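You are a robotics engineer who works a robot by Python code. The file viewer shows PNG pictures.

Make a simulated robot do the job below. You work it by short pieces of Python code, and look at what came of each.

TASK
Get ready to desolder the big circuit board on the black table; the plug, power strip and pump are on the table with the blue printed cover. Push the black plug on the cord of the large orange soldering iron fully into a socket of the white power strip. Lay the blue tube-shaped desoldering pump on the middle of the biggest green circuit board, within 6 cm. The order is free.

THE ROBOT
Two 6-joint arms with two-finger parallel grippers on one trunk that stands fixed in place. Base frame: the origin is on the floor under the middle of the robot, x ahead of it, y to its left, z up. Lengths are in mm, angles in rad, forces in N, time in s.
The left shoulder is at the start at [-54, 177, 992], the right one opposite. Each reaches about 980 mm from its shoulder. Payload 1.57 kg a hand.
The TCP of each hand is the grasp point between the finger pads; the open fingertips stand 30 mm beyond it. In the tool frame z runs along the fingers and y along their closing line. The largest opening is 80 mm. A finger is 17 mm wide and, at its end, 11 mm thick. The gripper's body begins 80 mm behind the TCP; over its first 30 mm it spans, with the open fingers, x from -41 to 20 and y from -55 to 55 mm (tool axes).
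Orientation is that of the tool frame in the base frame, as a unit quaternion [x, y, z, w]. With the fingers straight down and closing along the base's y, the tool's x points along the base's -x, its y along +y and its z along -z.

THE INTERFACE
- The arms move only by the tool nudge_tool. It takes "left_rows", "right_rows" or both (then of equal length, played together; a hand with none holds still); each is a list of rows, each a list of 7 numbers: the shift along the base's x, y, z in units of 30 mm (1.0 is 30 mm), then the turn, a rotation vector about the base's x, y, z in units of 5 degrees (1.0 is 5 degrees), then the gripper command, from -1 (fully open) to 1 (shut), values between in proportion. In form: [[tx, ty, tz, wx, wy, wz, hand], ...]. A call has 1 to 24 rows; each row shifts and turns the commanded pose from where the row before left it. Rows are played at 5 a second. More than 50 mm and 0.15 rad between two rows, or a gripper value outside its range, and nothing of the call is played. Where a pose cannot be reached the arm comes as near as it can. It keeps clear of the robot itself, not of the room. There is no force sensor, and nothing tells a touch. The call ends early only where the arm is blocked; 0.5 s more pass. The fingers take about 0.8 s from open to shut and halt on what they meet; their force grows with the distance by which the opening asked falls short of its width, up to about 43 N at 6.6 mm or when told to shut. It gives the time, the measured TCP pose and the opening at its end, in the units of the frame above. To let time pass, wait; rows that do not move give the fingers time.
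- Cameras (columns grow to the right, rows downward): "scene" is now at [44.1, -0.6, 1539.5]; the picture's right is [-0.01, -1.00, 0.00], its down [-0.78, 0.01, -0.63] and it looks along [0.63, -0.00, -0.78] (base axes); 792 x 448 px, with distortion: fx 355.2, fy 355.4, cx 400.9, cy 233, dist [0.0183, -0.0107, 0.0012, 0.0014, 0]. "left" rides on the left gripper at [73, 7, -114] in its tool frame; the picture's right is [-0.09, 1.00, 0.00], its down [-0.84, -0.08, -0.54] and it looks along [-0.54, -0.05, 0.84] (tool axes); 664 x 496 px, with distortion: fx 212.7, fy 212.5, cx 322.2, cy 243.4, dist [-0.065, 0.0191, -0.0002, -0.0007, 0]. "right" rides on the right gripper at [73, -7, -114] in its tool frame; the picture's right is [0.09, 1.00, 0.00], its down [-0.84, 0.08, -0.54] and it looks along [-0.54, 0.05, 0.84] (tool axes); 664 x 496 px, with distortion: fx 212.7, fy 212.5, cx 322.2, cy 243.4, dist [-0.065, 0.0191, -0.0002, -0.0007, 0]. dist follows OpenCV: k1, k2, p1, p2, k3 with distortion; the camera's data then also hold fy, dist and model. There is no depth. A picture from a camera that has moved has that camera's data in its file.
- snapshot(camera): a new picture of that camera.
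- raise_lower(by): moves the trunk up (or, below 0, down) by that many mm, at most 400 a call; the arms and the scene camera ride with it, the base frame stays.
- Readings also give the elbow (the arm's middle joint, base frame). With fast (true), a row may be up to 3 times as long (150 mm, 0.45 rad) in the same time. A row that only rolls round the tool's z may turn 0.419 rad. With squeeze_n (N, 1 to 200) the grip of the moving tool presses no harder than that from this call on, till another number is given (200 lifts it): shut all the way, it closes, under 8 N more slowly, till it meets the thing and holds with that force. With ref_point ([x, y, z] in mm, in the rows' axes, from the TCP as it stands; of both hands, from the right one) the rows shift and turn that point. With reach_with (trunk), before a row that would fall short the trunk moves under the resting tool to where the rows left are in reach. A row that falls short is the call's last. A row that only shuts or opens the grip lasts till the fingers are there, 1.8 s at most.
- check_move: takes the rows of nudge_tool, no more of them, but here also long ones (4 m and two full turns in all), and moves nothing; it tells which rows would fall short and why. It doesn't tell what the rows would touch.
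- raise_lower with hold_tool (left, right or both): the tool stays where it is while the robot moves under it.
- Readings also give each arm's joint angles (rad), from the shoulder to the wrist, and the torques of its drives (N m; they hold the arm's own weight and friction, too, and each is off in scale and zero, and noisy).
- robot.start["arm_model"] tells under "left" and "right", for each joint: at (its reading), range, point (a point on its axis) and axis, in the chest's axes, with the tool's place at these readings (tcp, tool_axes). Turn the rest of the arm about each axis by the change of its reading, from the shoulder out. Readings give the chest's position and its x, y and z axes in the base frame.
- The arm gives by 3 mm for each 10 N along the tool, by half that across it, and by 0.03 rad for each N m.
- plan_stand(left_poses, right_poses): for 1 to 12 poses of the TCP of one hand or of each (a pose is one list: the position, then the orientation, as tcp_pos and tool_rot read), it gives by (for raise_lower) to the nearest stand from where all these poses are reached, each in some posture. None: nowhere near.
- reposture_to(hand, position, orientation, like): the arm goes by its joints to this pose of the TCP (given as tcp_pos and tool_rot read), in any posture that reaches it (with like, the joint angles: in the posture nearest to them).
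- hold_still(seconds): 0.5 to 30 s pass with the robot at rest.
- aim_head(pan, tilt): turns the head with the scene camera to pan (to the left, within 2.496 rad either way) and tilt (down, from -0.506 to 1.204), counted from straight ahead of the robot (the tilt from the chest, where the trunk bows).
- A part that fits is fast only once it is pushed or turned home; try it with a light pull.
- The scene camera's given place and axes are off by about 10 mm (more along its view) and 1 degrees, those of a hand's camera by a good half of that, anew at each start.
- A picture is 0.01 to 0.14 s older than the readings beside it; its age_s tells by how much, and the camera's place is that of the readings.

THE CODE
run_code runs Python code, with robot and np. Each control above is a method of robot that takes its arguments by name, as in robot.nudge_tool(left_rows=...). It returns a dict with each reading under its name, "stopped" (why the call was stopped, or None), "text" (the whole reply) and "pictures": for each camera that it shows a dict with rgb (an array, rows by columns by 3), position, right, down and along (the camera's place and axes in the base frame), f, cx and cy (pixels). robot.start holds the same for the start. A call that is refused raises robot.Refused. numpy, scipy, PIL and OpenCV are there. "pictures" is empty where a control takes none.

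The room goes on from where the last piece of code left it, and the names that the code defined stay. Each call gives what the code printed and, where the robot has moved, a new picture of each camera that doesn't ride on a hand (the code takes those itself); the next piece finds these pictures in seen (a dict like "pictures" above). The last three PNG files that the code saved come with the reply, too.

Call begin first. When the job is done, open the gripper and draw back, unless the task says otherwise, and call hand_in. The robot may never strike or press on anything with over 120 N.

Request:
begin()

```text
The code runs in /workdir/runs/start0.
t: 0.0
left_tcp_pos: [453.6, 66.1, 1074.2]
left_tool_rot: [-0.001, 1.0, 0.0, -0.001]
left_opening: 80.0
left_joint angles: [-0.237, 0.169, 0.0, 1.471, -0.033, 1.433, 0.239]
left_joint torques: [0.28, -12.89, -0.01, -7.97, -0.06, 0.12, 0.01]
left_elbow: [49.5, 162.8, 1318.9]
right_tcp_pos: [319.1, -313.7, 1010.1]
right_tool_rot: [0.0, 1.0, 0.001, 0.0]
right_opening: 80.1
right_joint angles: [0.387, -0.145, 0.0, 1.737, 0.054, 1.438, -0.391]
right_joint torques: [0.06, -9.65, -0.01, -9.56, 0.01, 0.0, 0.05]
right_elbow: [-51.5, -156.5, 1334.4]
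trunk travel left (down, up): [-275.0, 53.0]
chest position: [-83.1, -1.1, 997.1]
chest axes: [[0.9899, 0.0, -0.1418], [0.0, 1.0, 0.0], [0.1418, 0.0, 0.9899]]
head pan, tilt: [-0.007, 0.895]
at 0 s; pictures: scene
```

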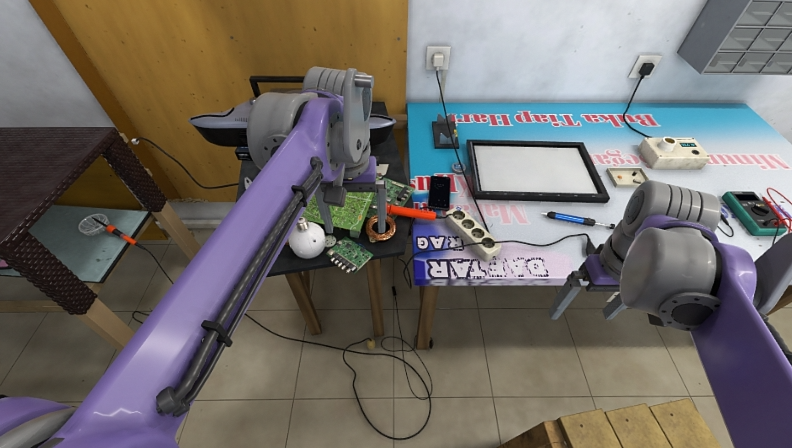

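```python
import numpy as np, cv2
from PIL import Image
print(robot.start.keys())
print(robot.start['arm_model'])
for k,v in robot.start['pictures']['scene'].items():
    if k!='rgb': print(k,v)
def save(p,name,scale=1,crop=None):
    im=Image.fromarray(p['rgb'])
    if crop: im=im.crop(crop)
    if scale!=1: im=im.resize((int(im.width*scale),int(im.height*scale)),Image.BICUBIC)
    im.save(name)
L=robot.snapshot(camera='left'); R=robot.snapshot(camera='right')
print(L['text'])
save(L['pictures']['left'],'l.png',1.5); save(R['pictures']['right'],'r.png',1.5)
save(robot.start['pictures']['scene'],'s.png',3,(270,100,680,320))
```

```text
dict_keys(['stopped', 'text', 't', 'left_tcp_pos', 'left_tool_rot', 'left_opening', 'left_joint angles', 'left_joint torques', 'left_elbow', 'right_tcp_pos', 'right_tool_rot', 'right_opening', 'right_joint angles', 'right_joint torques', 'right_elbow', 'trunk travel left (down, up)', 'chest position', 'chest axes', 'head pan, tilt', 'pictures', 'arm_model'])
{'left': {'at': [-0.23667, 0.16895, 0.0, 1.47114, -0.03368, 1.43257, 0.23894], 'range': [[-2.25147, 2.25147], [-0.90757, 1.46608], [0.0, 0.0], [0.48869, 2.9147], [-2.86234, 2.86234], [-2.00713, 2.00713], [-3.00197, 3.00197]], 'point': [[30.0, 176.6, -161.9], [30.0, 176.6, 0.0], [46.8, 172.5, 101.5], [86.1, 163.0, 338.3], [392.5, 89.2, 369.8], [489.7, 65.7, 369.8], [499.0, 65.7, 305.5]], 'axis': [[0.0, 0.0, 1.0], [0.0, 0.0, 0.0], [0.0, 0.0, 0.0], [0.0, 0.0, 0.0], [-0.9722, 0.2344, 0.0], [0.2343, 0.9716, 0.0336], [-0.1418, 0.0, 0.9899]], 'slides': [False, False, False, False, False, False, False], 'tcp': [520.9, 65.7, 152.1], 'tool_axes': [[-0.9899, 0.0001, -0.1418], [0.0, 1.0, 0.0], [0.1418, 0.0, -0.9899]]}, 'right': {'at': [0.38816, -0.14469, 0.0, 1.73643, 0.05428, 1.43902, -0.39183],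 'range': [[-2.25147, 2.25147], [-0.90757, 1.46608], [0.0, 0.0], [0.48869, 2.9147], [-2.86234, 2.86234], [-2.00713, 2.00713], [-3.00197, 3.00197]], 'point': [[30.0, -176.6, -161.9], [30.0, -176.6, 0.0], [16.3, -170.9, 101.9], [-15.8, -157.8, 339.6], [273.4, -276.1, 287.4], [366.0, -314.0, 287.4], [375.2, -314.0, 223.0]], 'axis': [[0.0, 0.0, -1.0], [0.0, 0.0, 0.0], [0.0, 0.0, 0.0], [0.0, 0.0, 0.0], [0.9256, -0.3785, 0.0], [0.378, 0.9242, 0.0542], [0.1419, 0.0, -0.9899]], 'slides': [False, False, False, False, False, False, False], 'tcp': [397.2, -314.0, 69.6], 'tool_axes': [[-0.9899, 0.0, -0.1419], [0.0, 1.0, 0.0], [0.1419, 0.0, -0.9899]]}}
position [ 4.4100e+01 -6.0000e-01  1.5395e+03]
right [-0.007 -1.     0.   ]
down [-0.78    0.0054 -0.6257]
along [ 0.6257 -0.0044 -0.7801]
f 355.2
cx 400.9
cy 233.0
fy 355.4
dist [ 0.0183 -0.0107  0.0012  0.0014  0.    ]
model radial
age_s 0.021
taken
at 0 s; pictures: l.png, r.png, s.png
```

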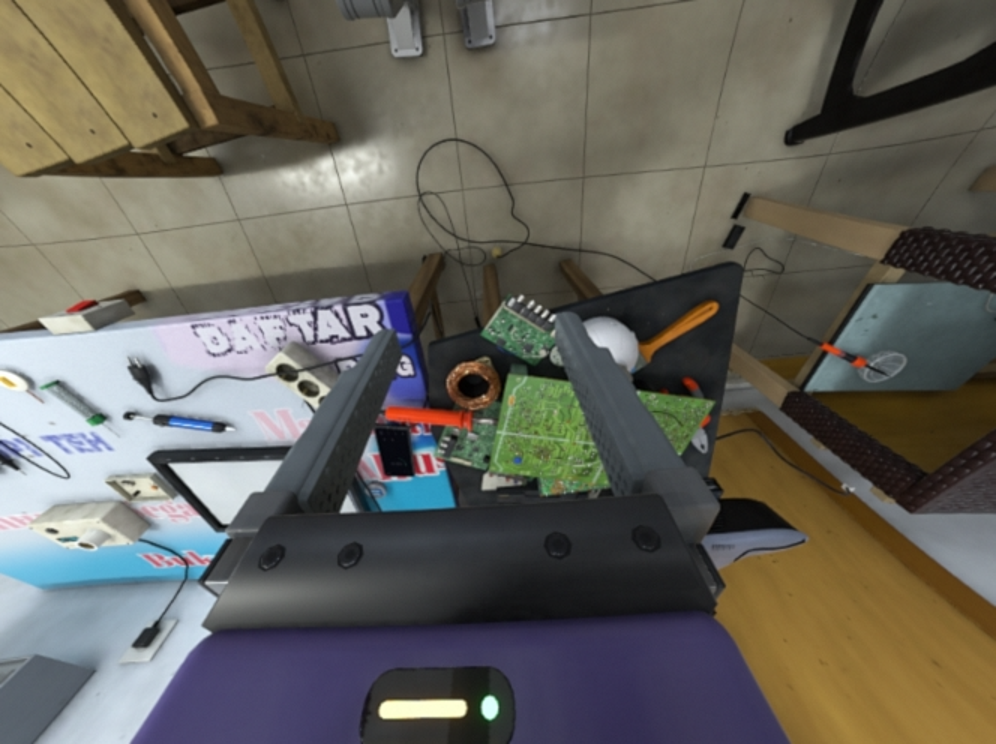

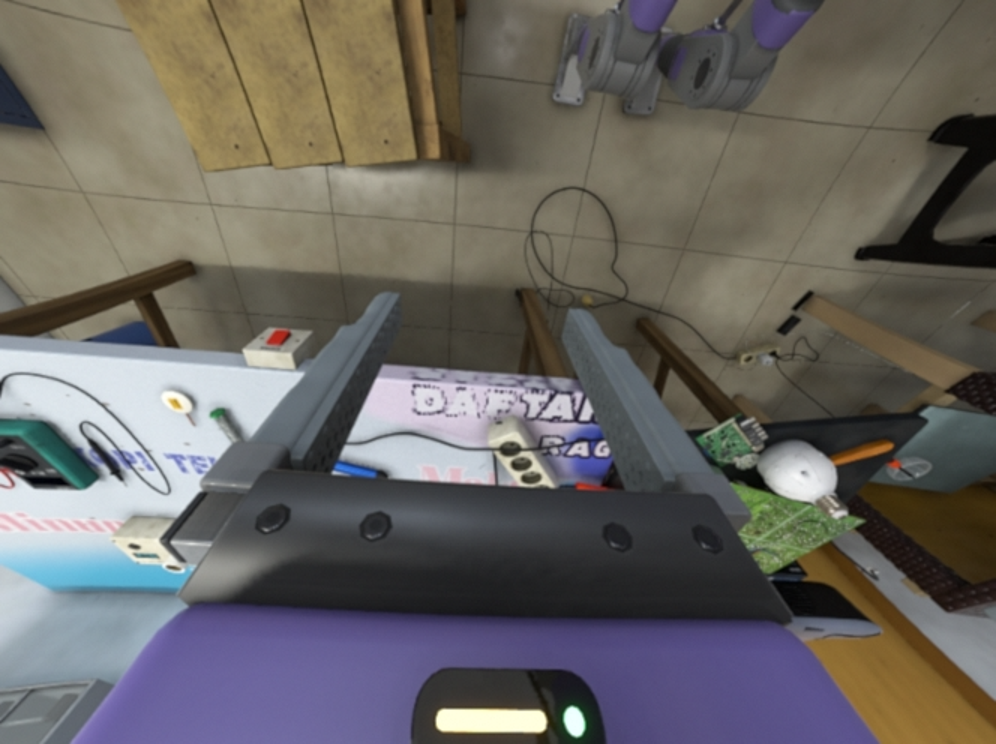

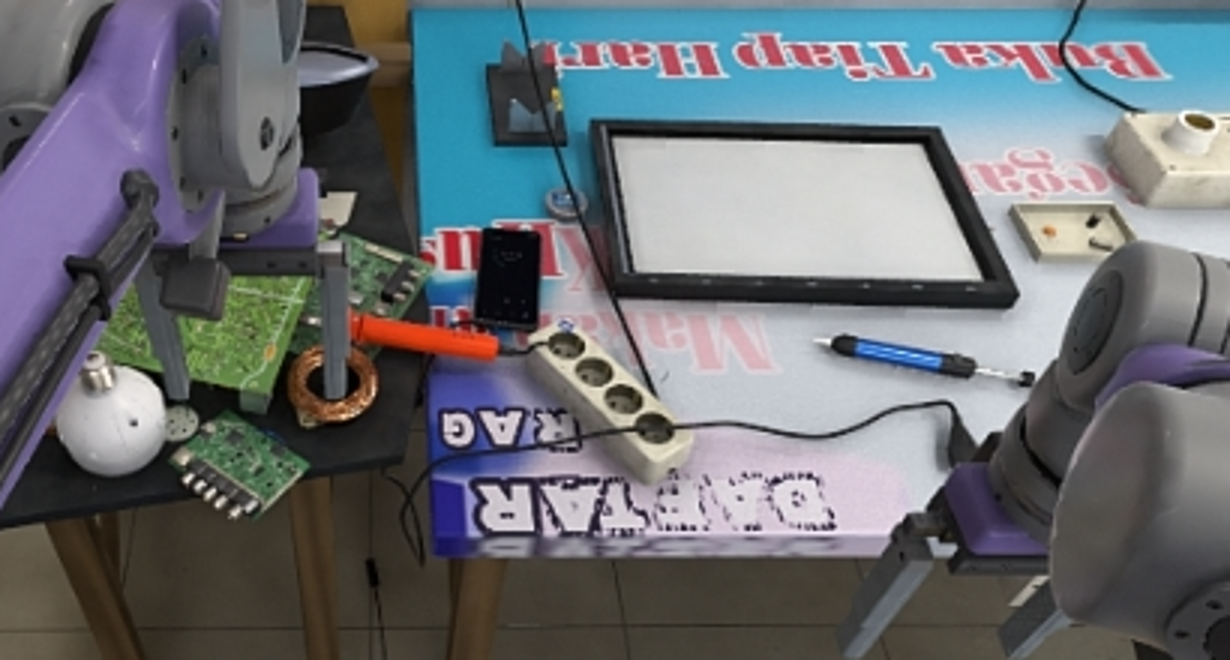

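```python
from scipy.spatial.transform import Rotation as Rot
def K(p): return np.array([[p['f'],0,p['cx']],[0,p.get('fy',p['f']),p['cy']],[0,0,1.]])
def ray(p,u,v):
    n=cv2.undistortPointsIter(np.array([[[u,v]]],float),K(p),np.array(p['dist'],float),None,None,(3,100,1e-9))[0,0]
    d=n[0]*np.array(p['right'])+n[1]*np.array(p['down'])+np.array(p['along'])
    return np.array(p['position'],float),d/np.linalg.norm(d)
def onz(p,u,v,z):
    o,d=ray(p,u,v); return o+d*(z-o[2])/d[2]
def tri(*obs):
    A=np.zeros((3,3));b=np.zeros(3);rs=[]
    for p,u,v in obs:
        o,d=ray(p,u,v);M=np.eye(3)-np.outer(d,d);A+=M;b+=M@o;rs.append((M,o))
    x=np.linalg.solve(A,b)
    return x.round(1),[round(float(np.linalg.norm(M@(x-o))),1) for M,o in rs]
def proj(p,X):
    X=np.atleast_2d(np.array(X,float))-np.array(p['position'])
    c=np.stack([X@np.array(p['right']),X@np.array(p['down']),X@np.array(p['along'])],1)
    return cv2.projectPoints(c,np.zeros(3),np.zeros(3),K(p),np.array(p['dist'],float))[0][:,0]
S0=robot.start['pictures']['scene'];L0=L['pictures']['left'];R0=R['pictures']['right']
print({k:v for k,v in L0.items() if k!='rgb'})
s=lambda u,v:(S0,270+u/3,100+v/3)
l=lambda u,v:(L0,u/1.5,v/1.5)
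r=lambda u,v:(R0,u/1.5,v/1.5)
print('pump tip',tri(s(815,341),l(235,429)))
print('pump end',tri(s(1030,379),l(127,415)))
print('coil',tri(s(334,383),l(472,384)))
print('socket4',tri(s(655,428),l(286,371),r(511,449)))
print('table corner',tri(s(433,537),l(408,293)))
print('plug',tri(s(963,445),l(141,374)))
print('bulb',tri(s(112,420),l(608,345),r(797,470)))
```

```text
{'position': array([ 380.5,   72.8, 1187. ]), 'right': array([ 9.280e-02,  9.956e-01, -3.000e-04]), 'down': array([ 0.8361, -0.0778,  0.543 ]), 'along': array([ 0.5406, -0.0505, -0.8398]), 'f': 212.7, 'cx': 322.2, 'cy': 243.4, 'fy': 212.5, 'dist': array([-0.065 ,  0.0191, -0.0002, -0.0007,  0.    ]), 'model': 'radial', 'age_s': 0.027}
pump tip (array([ 731.4, -410.3,  778.6]), [6.5, 6.5])
pump end (array([ 686.2, -600. ,  774.3]), [6.3, 6.3])
coil (array([599.5,  40.8, 876.7]), [5.8, 5.8])
socket4 (array([ 612.1, -243.2,  790.1]), [7.3, 8.5, 5.6])
table corner (array([521.2, -41.6, 763.3]), [5.0, 5.0])
plug (array([ 606. , -509.9,  776.2]), [3.9, 3.9])
bulb (array([616.8, 236.3, 794.6]), [6.4, 6.9, 1.3])
at 0 s; pictures: none, as the robot has not moved
```

```python
state={'r':robot.start}
def pose(h):
    r=state['r']; return np.array(r[h+'_tcp_pos'],float),Rot.from_quat(r[h+'_tool_rot'])
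grip={'left':-1.,'right':-1.}
DOWN=Rot.from_quat([0,1,0,0])
def mkrows(dp,dr,g,step=30,astep=0.1,n=None):
    if n is None: n=max(1,int(np.ceil(np.linalg.norm(dp)/step)),int(np.ceil(np.linalg.norm(dr)/astep)))
    return [list(np.array(dp)/n/30)+list(np.degrees(np.array(dr))/n/5)+[g] for _ in range(n)]
def play(h,rows,**kw):
    for i in range(0,len(rows),24):
        r=robot.nudge_tool(**{h+'_rows':[[float(x) for x in q] for q in rows[i:i+24]]},**kw); state['r']=r
        if r['stopped']: print('STOPPED',r['stopped']);break
    return r
def rep(h):
    p,q=pose(h); r=state['r']
    print(h,'t',r['t'],p,'rot',q.as_quat().round(4),'open',r[h+'_opening'],'J',r[h+'_joint angles'],'T',r[h+'_joint torques'])
def goto(h,P=None,Q=None,step=30,astep=0.1,g=None,quiet=False,**kw):
    p,q=pose(h)
    if g is not None: grip[h]=g
    dp=np.zeros(3) if P is None else np.array(P,float)-p
    dr=np.zeros(3) if Q is None else (Q*q.inv()).as_rotvec()
    r=play(h,mkrows(dp,dr,grip[h],step,astep),**kw)
    if not quiet: rep(h)
    return r
def rel(h,dp=(0,0,0),dr=(0,0,0),step=30,astep=0.1,g=None,quiet=False,**kw):
    if g is not None: grip[h]=g
    r=play(h,mkrows(np.array(dp,float),np.array(dr,float),grip[h],step,astep),**kw)
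    if not quiet: rep(h)
    return r
def snap(c):
    r=robot.snapshot(camera=c); return r['pictures'][c]
r_=goto('left',[400,300,1100]); print(r_['text'])
goto('right',[450,-480,1030])
R1=snap('right');L1=snap('left');S1=snap('scene')
save(R1,'r.png',1.5);save(L1,'l.png',1.5)
```

```text
left t 2.3 [ 400.2  298.6 1098.6] rot [-0.001  1.    -0.001 -0.001] open 80.0 J [0.297, 0.021, 0.0, 1.431, 0.044, 1.435, -0.3] T [0.33, -10.94, -0.18, -7.89, -0.17, 0.03, 0.03]
t: 2.3
left_tcp_pos: [400.2, 298.6, 1098.6]
left_tool_rot: [-0.001, 1.0, -0.001, -0.001]
left_opening: 80.0
left_joint angles: [0.297, 0.021, 0.0, 1.431, 0.044, 1.435, -0.3]
left_joint torques: [0.33, -10.94, -0.18, -7.89, -0.17, 0.03, 0.03]
left_elbow: [2.7, 178.8, 1328.8]
right_tcp_pos: [319.1, -313.7, 1010.1]
right_tool_rot: [0.0, 1.0, 0.001, 0.0]
right_opening: 80.1
right_joint angles: [0.389, -0.145, 0.0, 1.737, 0.054, 1.438, -0.393]
right_joint torques: [0.16, -9.83, 0.25, -9.84, -0.05, -0.01, 0.06]
right_elbow: [-51.5, -156.5, 1334.4]
left joints allow a turn about the tool's z of: [2.618, -3.316]
trunk travel left (down, up): [-275.0, 53.0]
chest position: [-83.1, -1.1, 997.1]
chest axes: [[0.9899, 0.0, -0.1419], [0.0, 1.0, 0.0], [0.1419, 0.0, 0.9899]]
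head pan, tilt: [-0.007, 0.895]
right t 4.4 [ 449.7 -482.  1030.7] rot [ 0.     1.     0.002 -0.001] open 80.1 J [0.585, 0.412, 0.0, 1.532, 0.08, 1.454, -0.588] T [1.4, -20.48, -0.19, -9.82, -0.04, -0.11, 0.08]
at 4 s; pictures: scene, r.png, l.png
```

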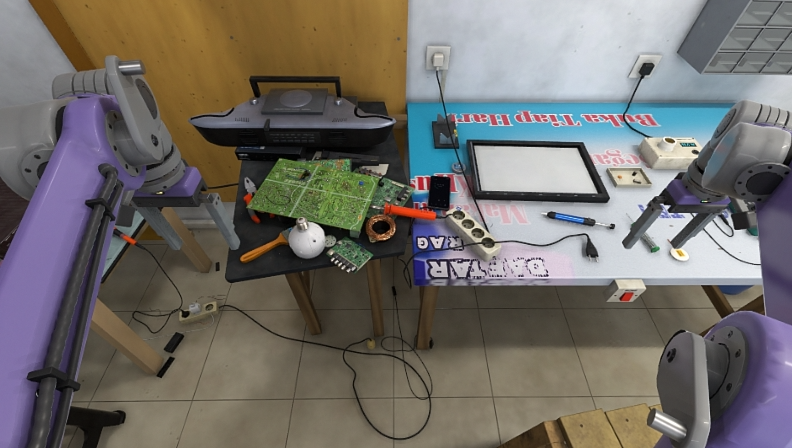

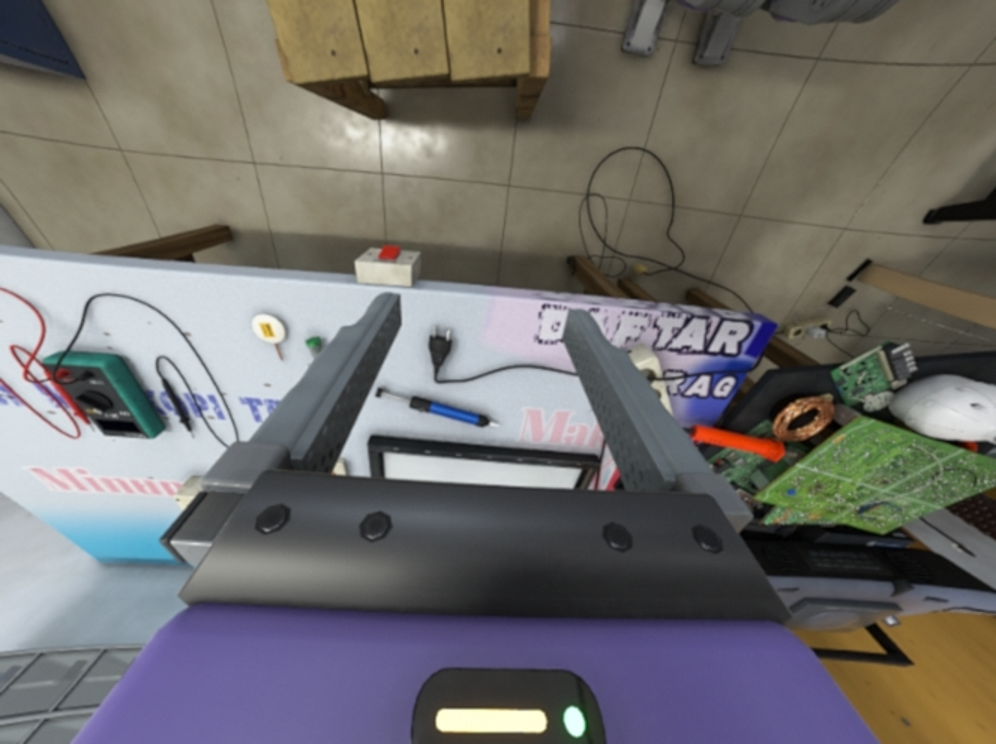

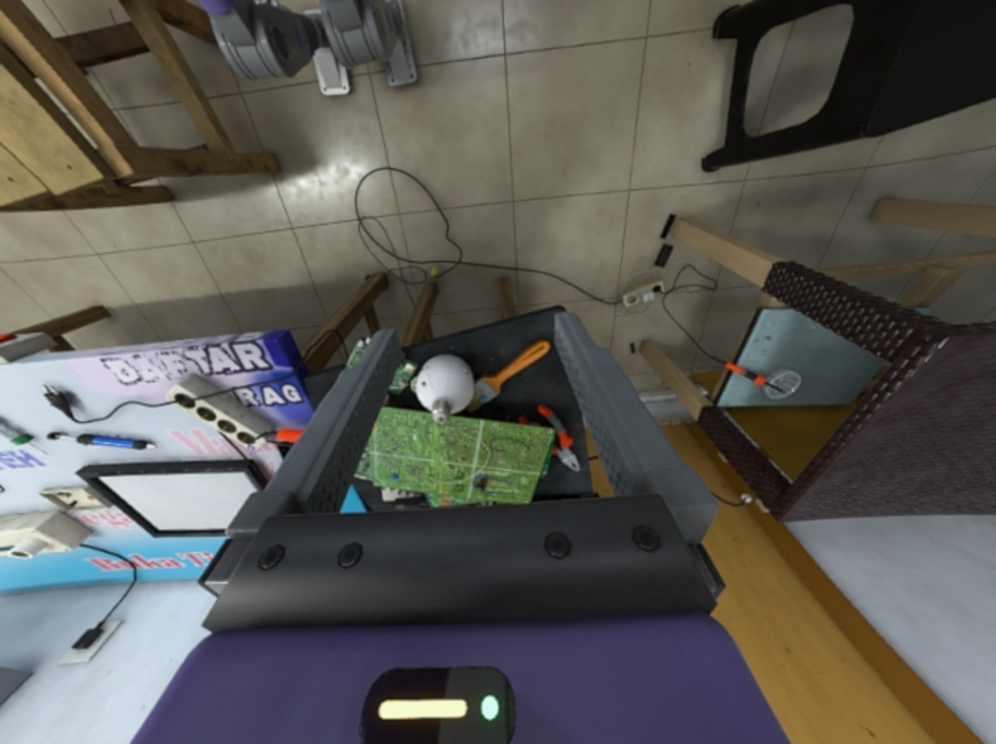

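```python
save(S1,'s.png',5,(390,170,640,310))
save(S1,'s2.png',5,(210,130,450,300))
save(R1,'r.png',5,(230,180,500,320))
```

```text
at 4 s; pictures: s.png, s2.png, r.png
```

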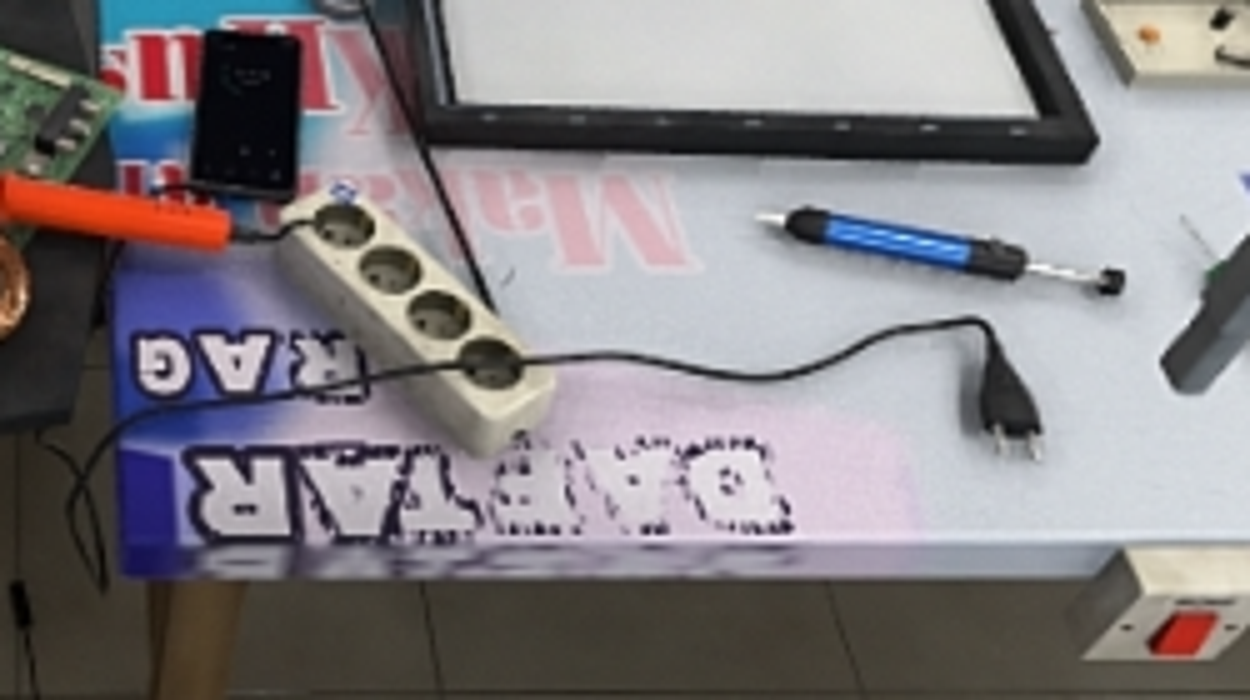

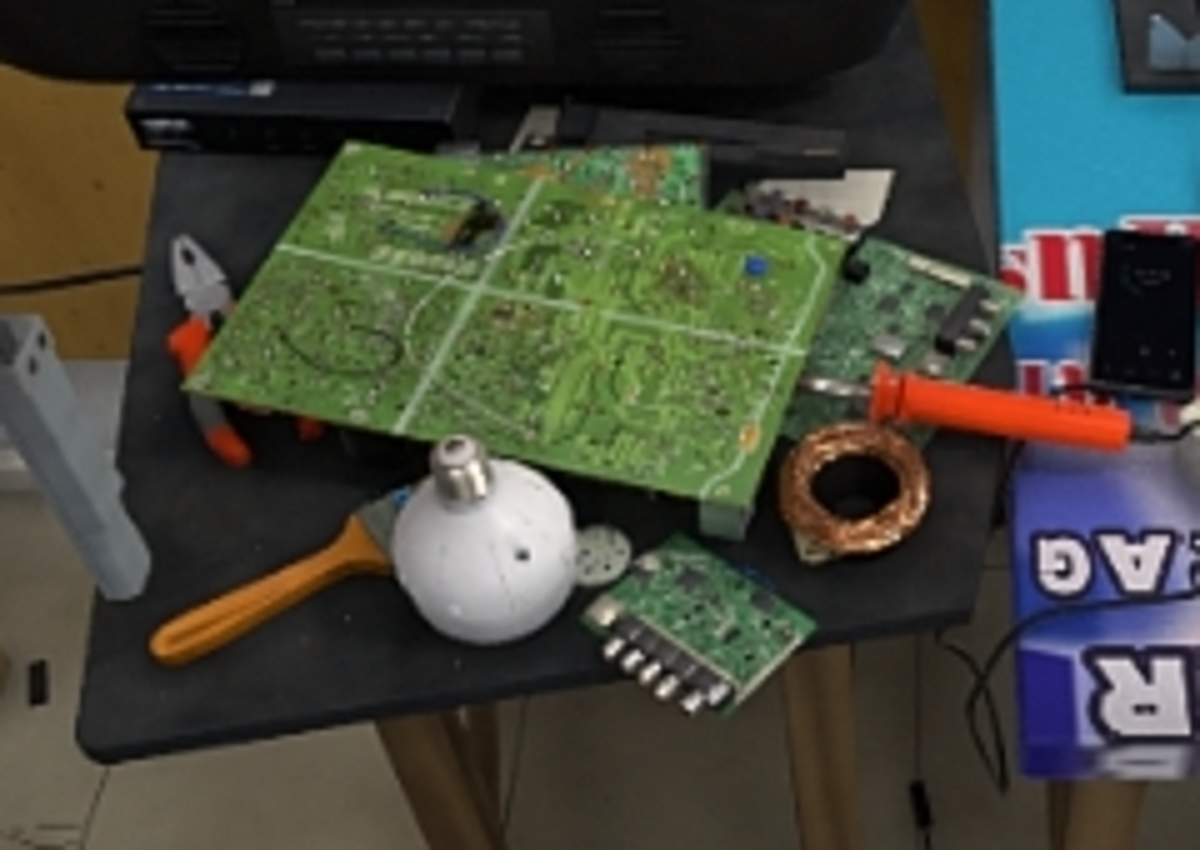

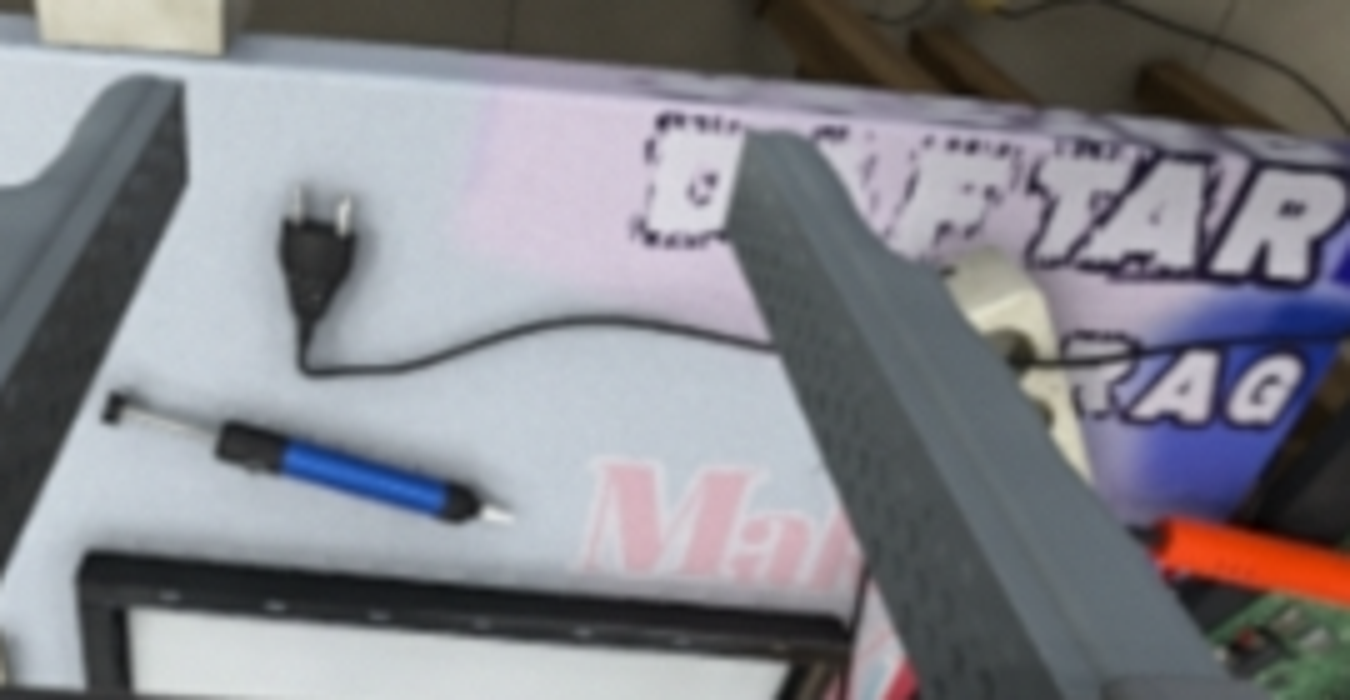

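```python
import pickle
views=[]
def view(h,tag=''):
    p=snap(h); P,Q=pose(h); d=dict(p); d['P']=P; d['Q']=Q; d['h']=h; d['tag']=tag; views.append(d); return d
def yaw(a): return Rot.from_euler('z',a,degrees=True)
def pitch(a): return Rot.from_euler('y',a,degrees=True)
def roll(a): return Rot.from_euler('x',a,degrees=True)
view('right','r1')
goto('right',[570,-510,900],DOWN)
v=view('right','plug1'); save(v,'a.png',2)
goto('right',[590,-230,900],DOWN)
v=view('right','strip1'); save(v,'b.png',2)
```

```text
right t 6.1 [ 571.4 -508.7  898.1] rot [ 0.     1.     0.001 -0.001] open 80.1 J [0.504, 0.906, 0.0, 1.566, 0.068, 1.449, -0.508] T [1.87, -27.04, -0.23, -9.85, 0.05, -0.11, 0.08]
right t 8.5 [ 590.9 -229.2  901.5] rot [ 0.     1.    -0.003  0.001] open 80.1 J [0.084, 0.654, 0.0, 1.742, 0.007, 1.428, -0.084] T [0.4, -24.04, -0.03, -10.06, 0.14, 0.03, -0.02]
at 8 s; pictures: scene, a.png, b.png
```

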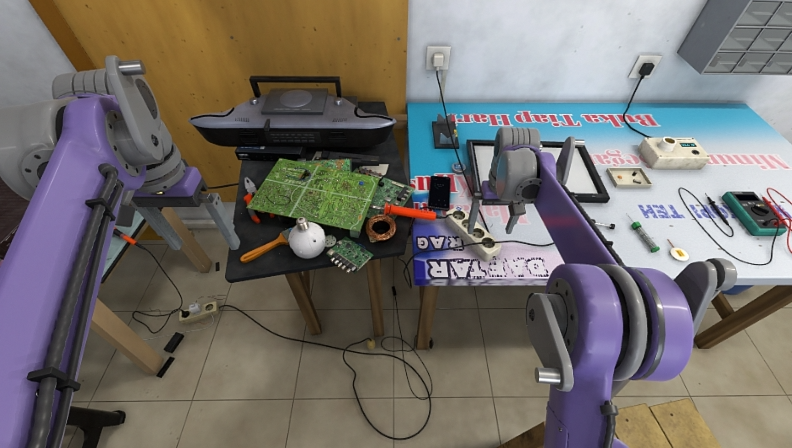

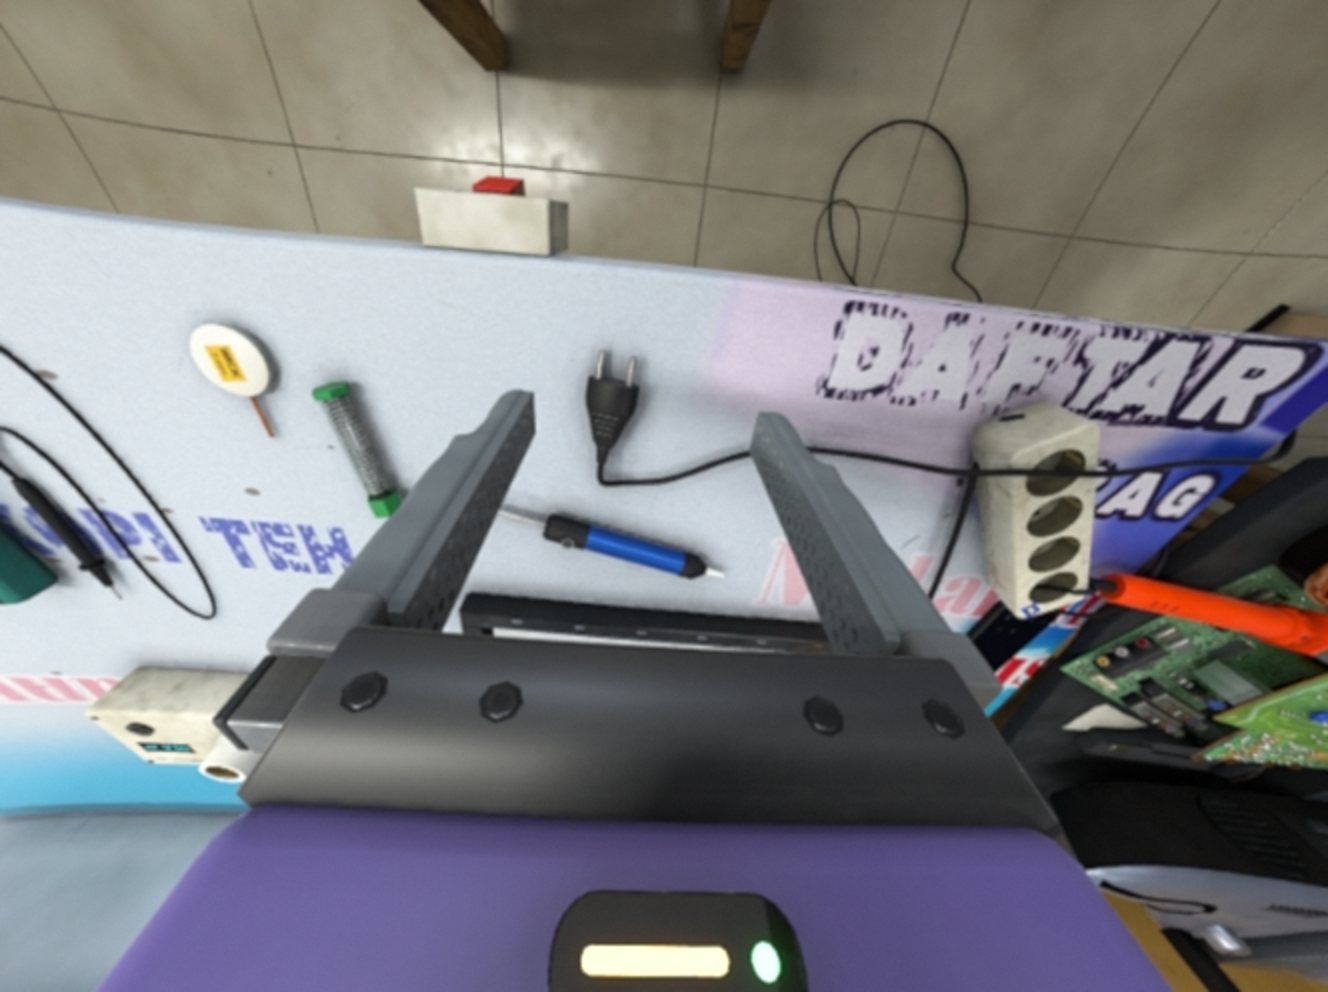

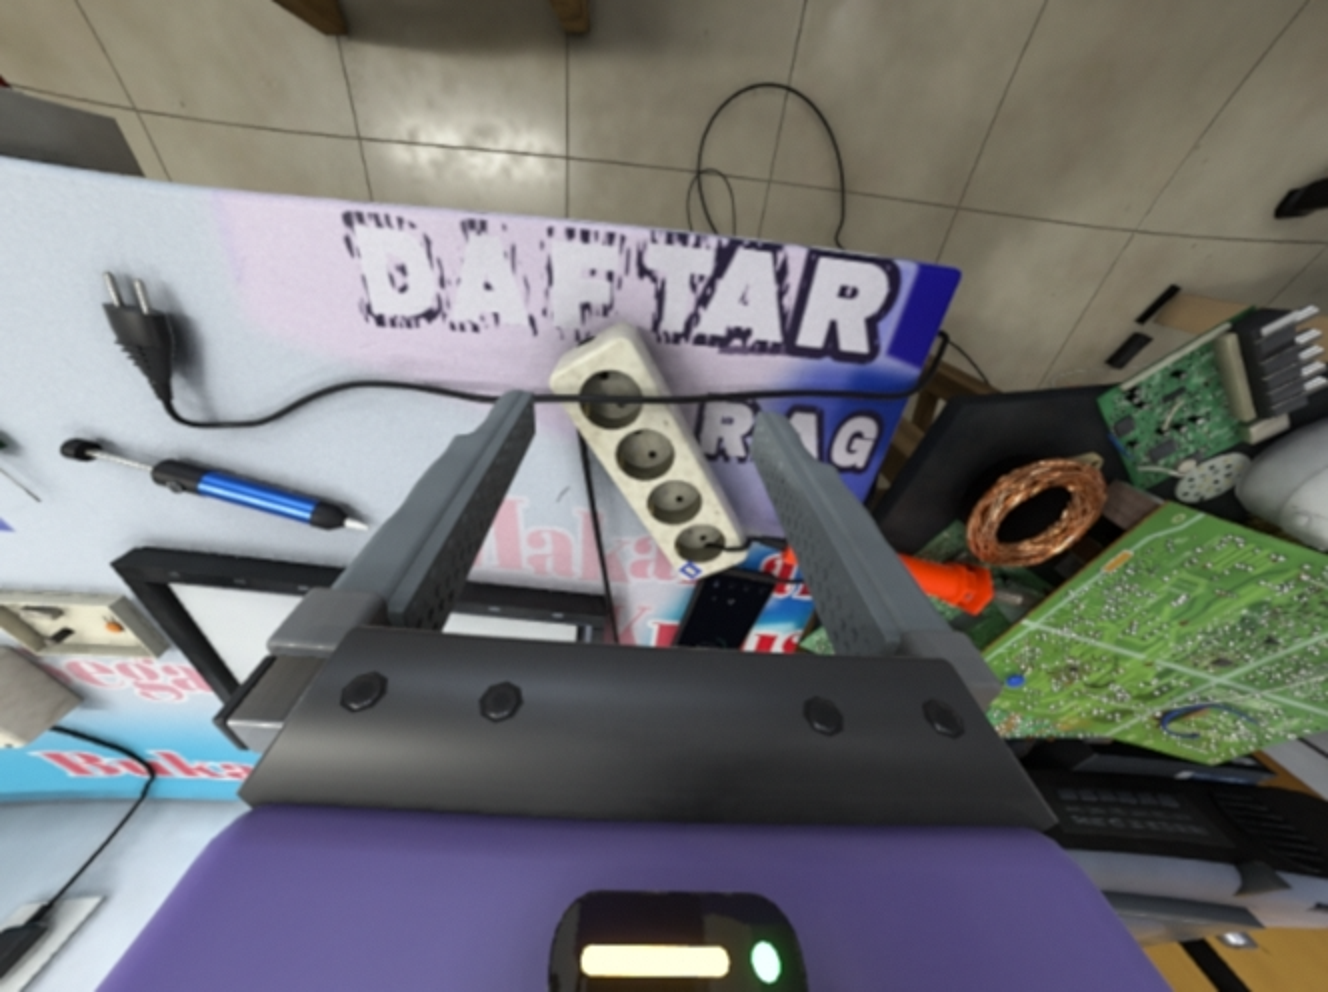

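```python
plan=[([640,-230,940],DOWN),
      ([600,-260,940],yaw(40)*DOWN),
      ([600,-200,940],yaw(-40)*DOWN),
      ([580,-300,940],pitch(20)*DOWN),
      ([560,-330,930],pitch(-20)*DOWN),
      ([580,-330,930],roll(20)*DOWN),
      ([580,-330,930],roll(-20)*DOWN),
      ([600,-400,900],yaw(60)*DOWN),
      ([600,-400,900],yaw(-60)*DOWN),
      ([600,-380,880],DOWN)]
for P,Q in plan:
    r=goto('right',P,Q,astep=0.14)
    if r['stopped']: break
    state['r']=robot.hold_still(seconds=0.5)
    view('right','cal')
ims=[v['rgb'] for v in views[-10:]]
Image.fromarray(np.vstack([np.hstack(ims[0:3]),np.hstack(ims[3:6]),np.hstack(ims[6:9])])).save('a.png')
```

```text
right t 9.5 [ 638.3 -231.   939.4] rot [ 0.     1.    -0.001  0.   ] open 80.1 J [0.082, 0.813, 0.0, 1.478, 0.009, 1.429, -0.082] T [0.7, -26.57, 0.09, -9.87, 0.04, -0.04, -0.03]
right t 11.6 [ 601.6 -259.6  939.2] rot [-0.344  0.939  0.     0.   ] open 80.1 J [0.133, 0.674, 0.0, 1.602, 0.021, 1.429, -0.836] T [0.46, -23.82, -0.01, -9.97, 0.07, -0.01, 0.08]
right t 14.5 [ 599.5 -201.1  940.3] rot [ 0.3431  0.9393  0.002  -0.001 ] open 80.1 J [0.038, 0.649, 0.0, 1.614, 0.009, 1.429, 0.661] T [0.04, -23.33, -0.09, -9.91, 0.13, 0.02, -0.06]
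right t 16.7 [ 580.  -297.7  940.1] rot [-0.001   0.9848 -0.001  -0.174 ] open 80.1 J [0.176, 0.944, 0.0, 1.405, -0.04, 1.773, -0.182] T [0.24, -26.57, -0.06, -9.75, -0.1, 0.32, 0.02]
right t 18.5 [ 559.3 -332.   930.3] rot [-0.001   0.9842 -0.001   0.177 ] open 80.1 J [0.295, 0.398, 0.0, 1.883, 0.155, 1.094, -0.333] T [0.7, -19.47, -0.08, -9.85, 0.22, -0.32, 0.01]
right t 20.3 [ 580.6 -330.3  930.2] rot [ 0.001   0.9846  0.1749 -0.002 ] open 80.1 J [0.36, 0.749, 0.0, 1.628, 0.375, 1.571, -0.384] T [0.87, -25.27, 0.01, -9.55, 0.42, 0.02, 0.04]
right t 22.3 [ 579.5 -329.1  930.7] rot [ 0.      0.9848 -0.174   0.    ] open 80.1 J [0.127, 0.614, 0.0, 1.721, -0.335, 1.393, -0.07] T [0.88, -22.57, 0.05, -9.65, -0.4, 0.06, 0.04]
right t 24.8 [ 599.5 -402.4  900.6] rot [-0.5012  0.8653 -0.001   0.    ] open 80.1 J [0.344, 0.822, 0.0, 1.614, 0.047, 1.436, -1.395] T [1.35, -26.57, 0.1, -9.45, -0.05, -0.06, 0.07]
right t 28.7 [ 600.1 -400.6  899.3] rot [ 0.4988  0.8667 -0.002   0.002 ] open 80.1 J [0.339, 0.817, 0.0, 1.623, 0.044, 1.433, 0.703] T [1.24, -26.29, -0.22, -9.79, 0.08, -0.07, 0.03]
right t 31.2 [ 598.6 -379.7  880.5] rot [-0.003  1.     0.001 -0.001] open 80.1 J [0.311, 0.812, 0.0, 1.688, 0.045, 1.436, -0.318] T [1.58, -25.62, 0.22, -9.75, 0.03, 0.0, 0.0]
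at 32 s; pictures: scene, a.png
```

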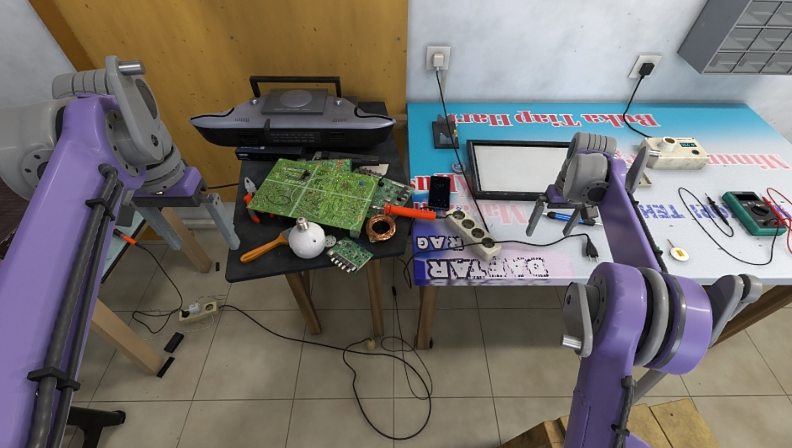

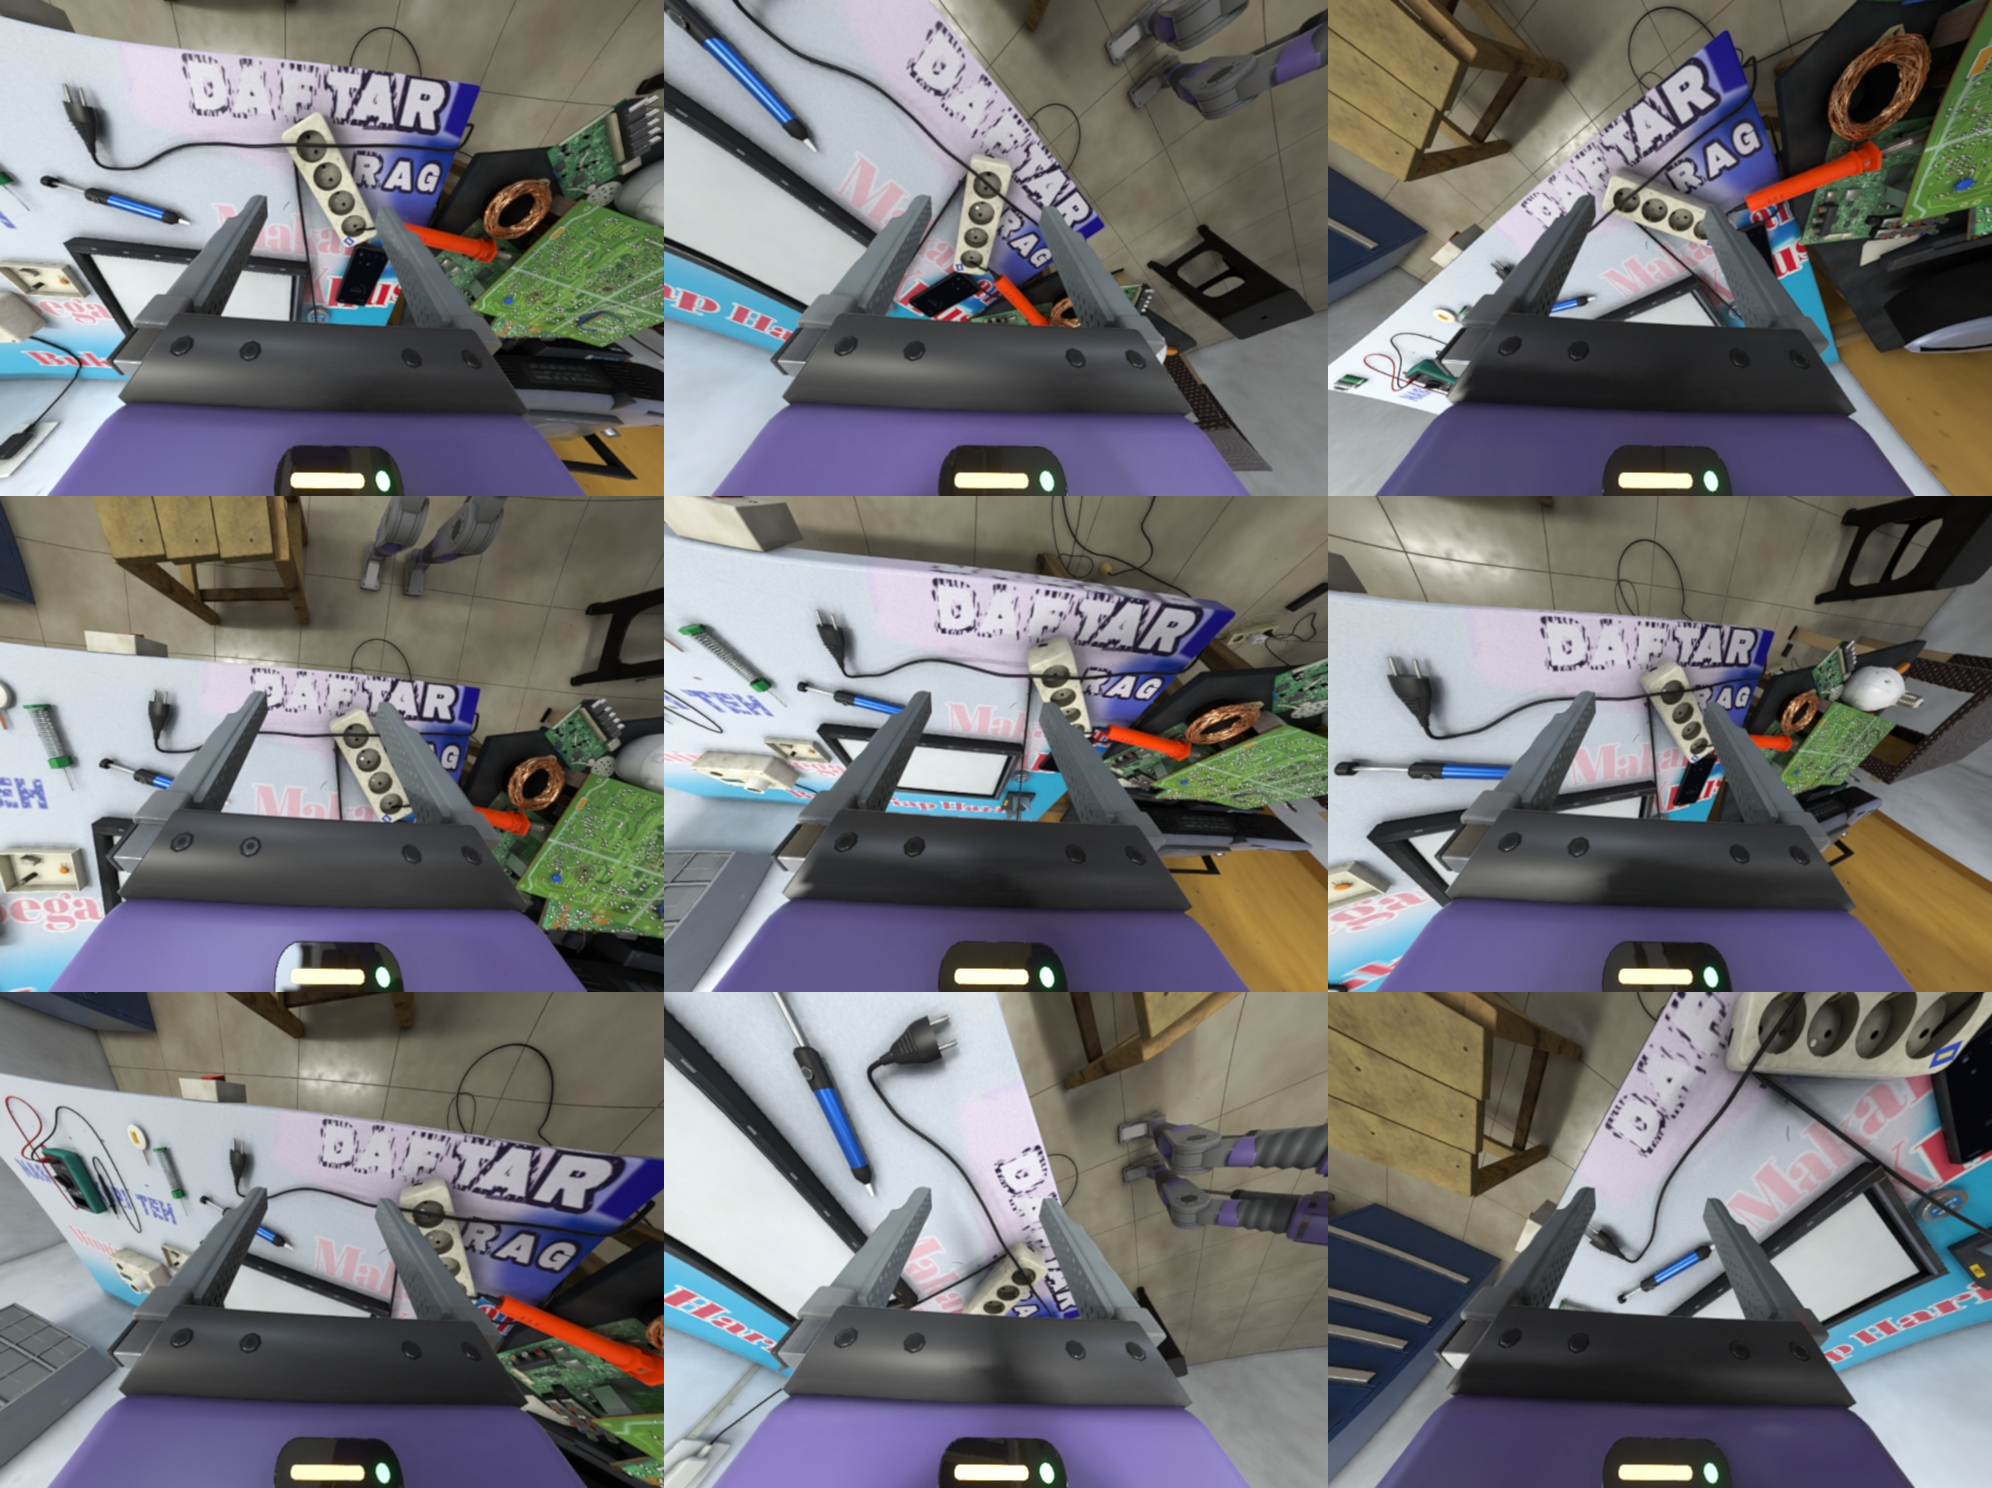

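```python
def camR(p): return np.stack([p['right'],p['down'],p['along']],1)
for v in views:
    t=v['Q'].inv().apply(v['position']-v['P']); rr=(v['Q'].inv()*Rot.from_matrix(camR(v))).as_rotvec()
    print(t.round(2),np.degrees(rr).round(2),v['age_s'])
def orthomap(p,z,x0,x1,y0,y1,res):
    xs=np.arange(x1,x0,-res);ys=np.arange(y1,y0,-res)
    X,Y=np.meshgrid(xs,ys,indexing='ij'); Pw=np.stack([X,Y,np.full_like(X,z,dtype=float)],-1).reshape(-1,3)
    c=(Pw-p['position'])@camR(p); n=c[:,:2]/np.maximum(c[:,2:],1e-3); r2=(n**2).sum(1)
    k1,k2,p1,p2,k3=p['dist']; f=1+k1*r2+k2*r2**2
    xd=n[:,0]*f+2*p1*n[:,0]*n[:,1]+p2*(r2+2*n[:,0]**2); yd=n[:,1]*f+p1*(r2+2*n[:,1]**2)+2*p2*n[:,0]*n[:,1]
    u=xd*p['f']+p['cx'];vv=yd*p['fy']+p['cy']; bad=(c[:,2]<5)|(r2>6); u[bad]=-10;vv[bad]=-10
    return u.reshape(X.shape).astype(np.float32),vv.reshape(X.shape).astype(np.float32)
def ortho(p,z,x0,x1,y0,y1,res):
    u,vv=orthomap(p,z,x0,x1,y0,y1,res); return cv2.remap(p['rgb'],u,vv,cv2.INTER_CUBIC)
mask=np.full((496,664),255,np.uint8)
cv2.fillPoly(mask,[np.array([[270,190],[248,192],[145,292],[100,360],[115,405],[30,496],[610,496],[530,410],[500,315],[410,220],[392,200],[370,200],[410,320],[228,312]])],0)
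mask=cv2.erode(mask,np.ones((9,9)))
sift=cv2.SIFT_create(contrastThreshold=0.02)
def feats(v,z=775,box=(480,1000,-760,380),res=0.8):
    u,vv=orthomap(v,z,*box,res); im=cv2.remap(v['rgb'],u,vv,cv2.INTER_CUBIC); m=cv2.remap(mask,u,vv,cv2.INTER_NEAREST)
    k,d=sift.detectAndCompute(cv2.cvtColor(im,cv2.COLOR_RGB2GRAY),cv2.erode(m,np.ones((9,9))))
    pts=np.array([q.pt for q in k],np.float32)
    px=np.stack([cv2.remap(u,pts[:,0:1],pts[:,1:2],cv2.INTER_LINEAR)[:,0],cv2.remap(vv,pts[:,0:1],pts[:,1:2],cv2.INTER_LINEAR)[:,0]],1)
    return pts*res,px,d
F=[feats(v) for v in views]
print([len(f[0]) for f in F])
bf=cv2.BFMatcher()
pairs=[]
for i in range(len(views)):
    for j in range(i+1,len(views)):
        m=bf.knnMatch(F[i][2],F[j][2],k=2)
        g=[(a.queryIdx,a.trainIdx) for a,b in m if a.distance<0.7*b.distance and np.linalg.norm(F[i][0][a.queryIdx]-F[j][0][a.trainIdx])<30]
        if len(g)>5:
            g=np.array(g); pairs.append((i,j,F[i][1][g[:,0]],F[j][1][g[:,1]]))
print(len(pairs),sum(len(p[2]) for p in pairs))
```

```text
[  73.13   -7.15 -113.38] [-26.41 -24.33  82.21] 0.023
[  73.43   -6.87 -114.27] [-26.5  -24.42  82.2 ] 0.028
[  74.48   -6.97 -111.81] [-26.55 -24.19  82.34] 0.036
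[  71.75   -7.94 -114.84] [-26.48 -24.25  82.01] 0.034
[  74.24   -8.22 -113.7 ] [-26.65 -24.21  82.01] 0.041
[  74.38   -6.36 -113.88] [-26.52 -24.2   82.29] 0.05
[  72.08   -7.89 -112.7 ] [-26.53 -24.29  82.27] 0.04
[  72.63   -7.52 -113.62] [-26.49 -24.28  82.17] 0.029
[  73.07   -6.79 -112.77] [-26.45 -24.17  82.2 ] 0.051
[  73.4    -7.79 -113.29] [-26.58 -24.23  82.27] 0.041
[  73.46   -5.5  -113.1 ] [-26.64 -24.27  82.19] 0.049
[  73.58   -6.9  -113.09] [-26.57 -24.13  82.14] 0.044
[  71.86   -7.09 -113.47] [-26.58 -24.43  82.34] 0.052
[763, 961, 2027, 2188, 802, 1545, 2143, 1440, 1121, 1041, 425, 600, 1337]
77 13016
at 32 s; pictures: none, as the robot has not moved
```

```python
from scipy.optimize import least_squares
def undist(p,px):
    n=cv2.undistortPointsIter(np.array(px,float).reshape(-1,1,2),K(p),np.array(p['dist'],float),None,None,(3,100,1e-9))[:,0]
    d=np.c_[n,np.ones(len(n))]; return d/np.linalg.norm(d,axis=1,keepdims=True)
def orth(M):
    U,_,Vt=np.linalg.svd(M);return U@Vt
Tn=np.mean([v['Q'].inv().apply(v['position']-v['P']) for v in views],0)
Rn=Rot.from_matrix([ (v['Q'].inv().as_matrix()@orth(camR(v))) for v in views]).mean()
print(Tn,Rn.as_matrix())
PP=[(i,j,undist(views[i],a),undist(views[j],b)) for i,j,a,b in pairs]
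def cams(x,src,dx=None):
    out=[]
    for k,v in enumerate(views[:13]):
        if src=='cam': o=v['position'];Rm=orth(camR(v))
        else: o=v['P']+v['Q'].apply(Tn);Rm=(v['Q']*Rn).as_matrix()
        o=o+Rm@x[:3];Rm=Rm@Rot.from_rotvec(x[3:6]*1e-3).as_matrix()
        if dx is not None:
            o=o+dx[k,:3]; Rm=Rot.from_rotvec(dx[k,3:]*1e-3).as_matrix()@Rm
        out.append((o,Rm))
    return out
def epi(C,keep=None):
    res=[];Z=[]
    for n,(i,j,a,b) in enumerate(PP):
        if keep is not None: a=a[keep[n]];b=b[keep[n]]
        da=a@C[i][1].T;db=b@C[j][1].T;t=C[j][0]-C[i][0]
        nn=np.cross(da,db);l=np.linalg.norm(nn,axis=1)+1e-9
        sa=(np.cross(t,db)*nn).sum(1)/l**2; 
        e=(np.cross(t,da)*db).sum(1)/np.sqrt(np.linalg.norm(np.cross(t,da),axis=1)**2+np.linalg.norm(np.cross(t,db),axis=1)**2)
        res.append(e*212);Z.append(C[i][0]+da*sa[:,None])
    return res,Z
for src in ['cam','tcp']:
    f=lambda x:np.concatenate(epi(cams(x,src))[0])
    so=least_squares(f,np.zeros(6),loss='cauchy',f_scale=0.4)
    print(src,so.x.round(2),np.median(abs(f(np.zeros(6)))),np.median(abs(f(so.x))))
    Z=np.concatenate(epi(cams(so.x,src))[1]); m=(Z[:,1]<-60)&(abs(Z[:,2]-770)<25); print(np.percentile(Z[m,2],[10,25,50,75,90]))
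    if src=='cam': xc=so.x
```

```text
[  73.19061432   -7.15207214 -113.3783522 ] [[ 9.19064083e-02 -8.36600536e-01 -5.40048846e-01]
 [ 9.95767363e-01  7.76272996e-02  4.92073293e-02]
 [ 7.55655483e-04 -5.42285484e-01  8.40193956e-01]]
cam [-0.06  6.83  3.14 -8.86  2.62 -2.05] 0.56570833590526 0.27955552514687354
[751.47000131 754.12744755 756.06740155 758.01135945 759.99937358]
tcp [ 0.78  7.8   2.7  -6.62 -0.77 -0.91] 0.6812759186935966 0.34511092299889434
[753.31262448 755.3476923  756.66905298 758.85701777 765.10575362]
at 32 s; pictures: none, as the robot has not moved
```

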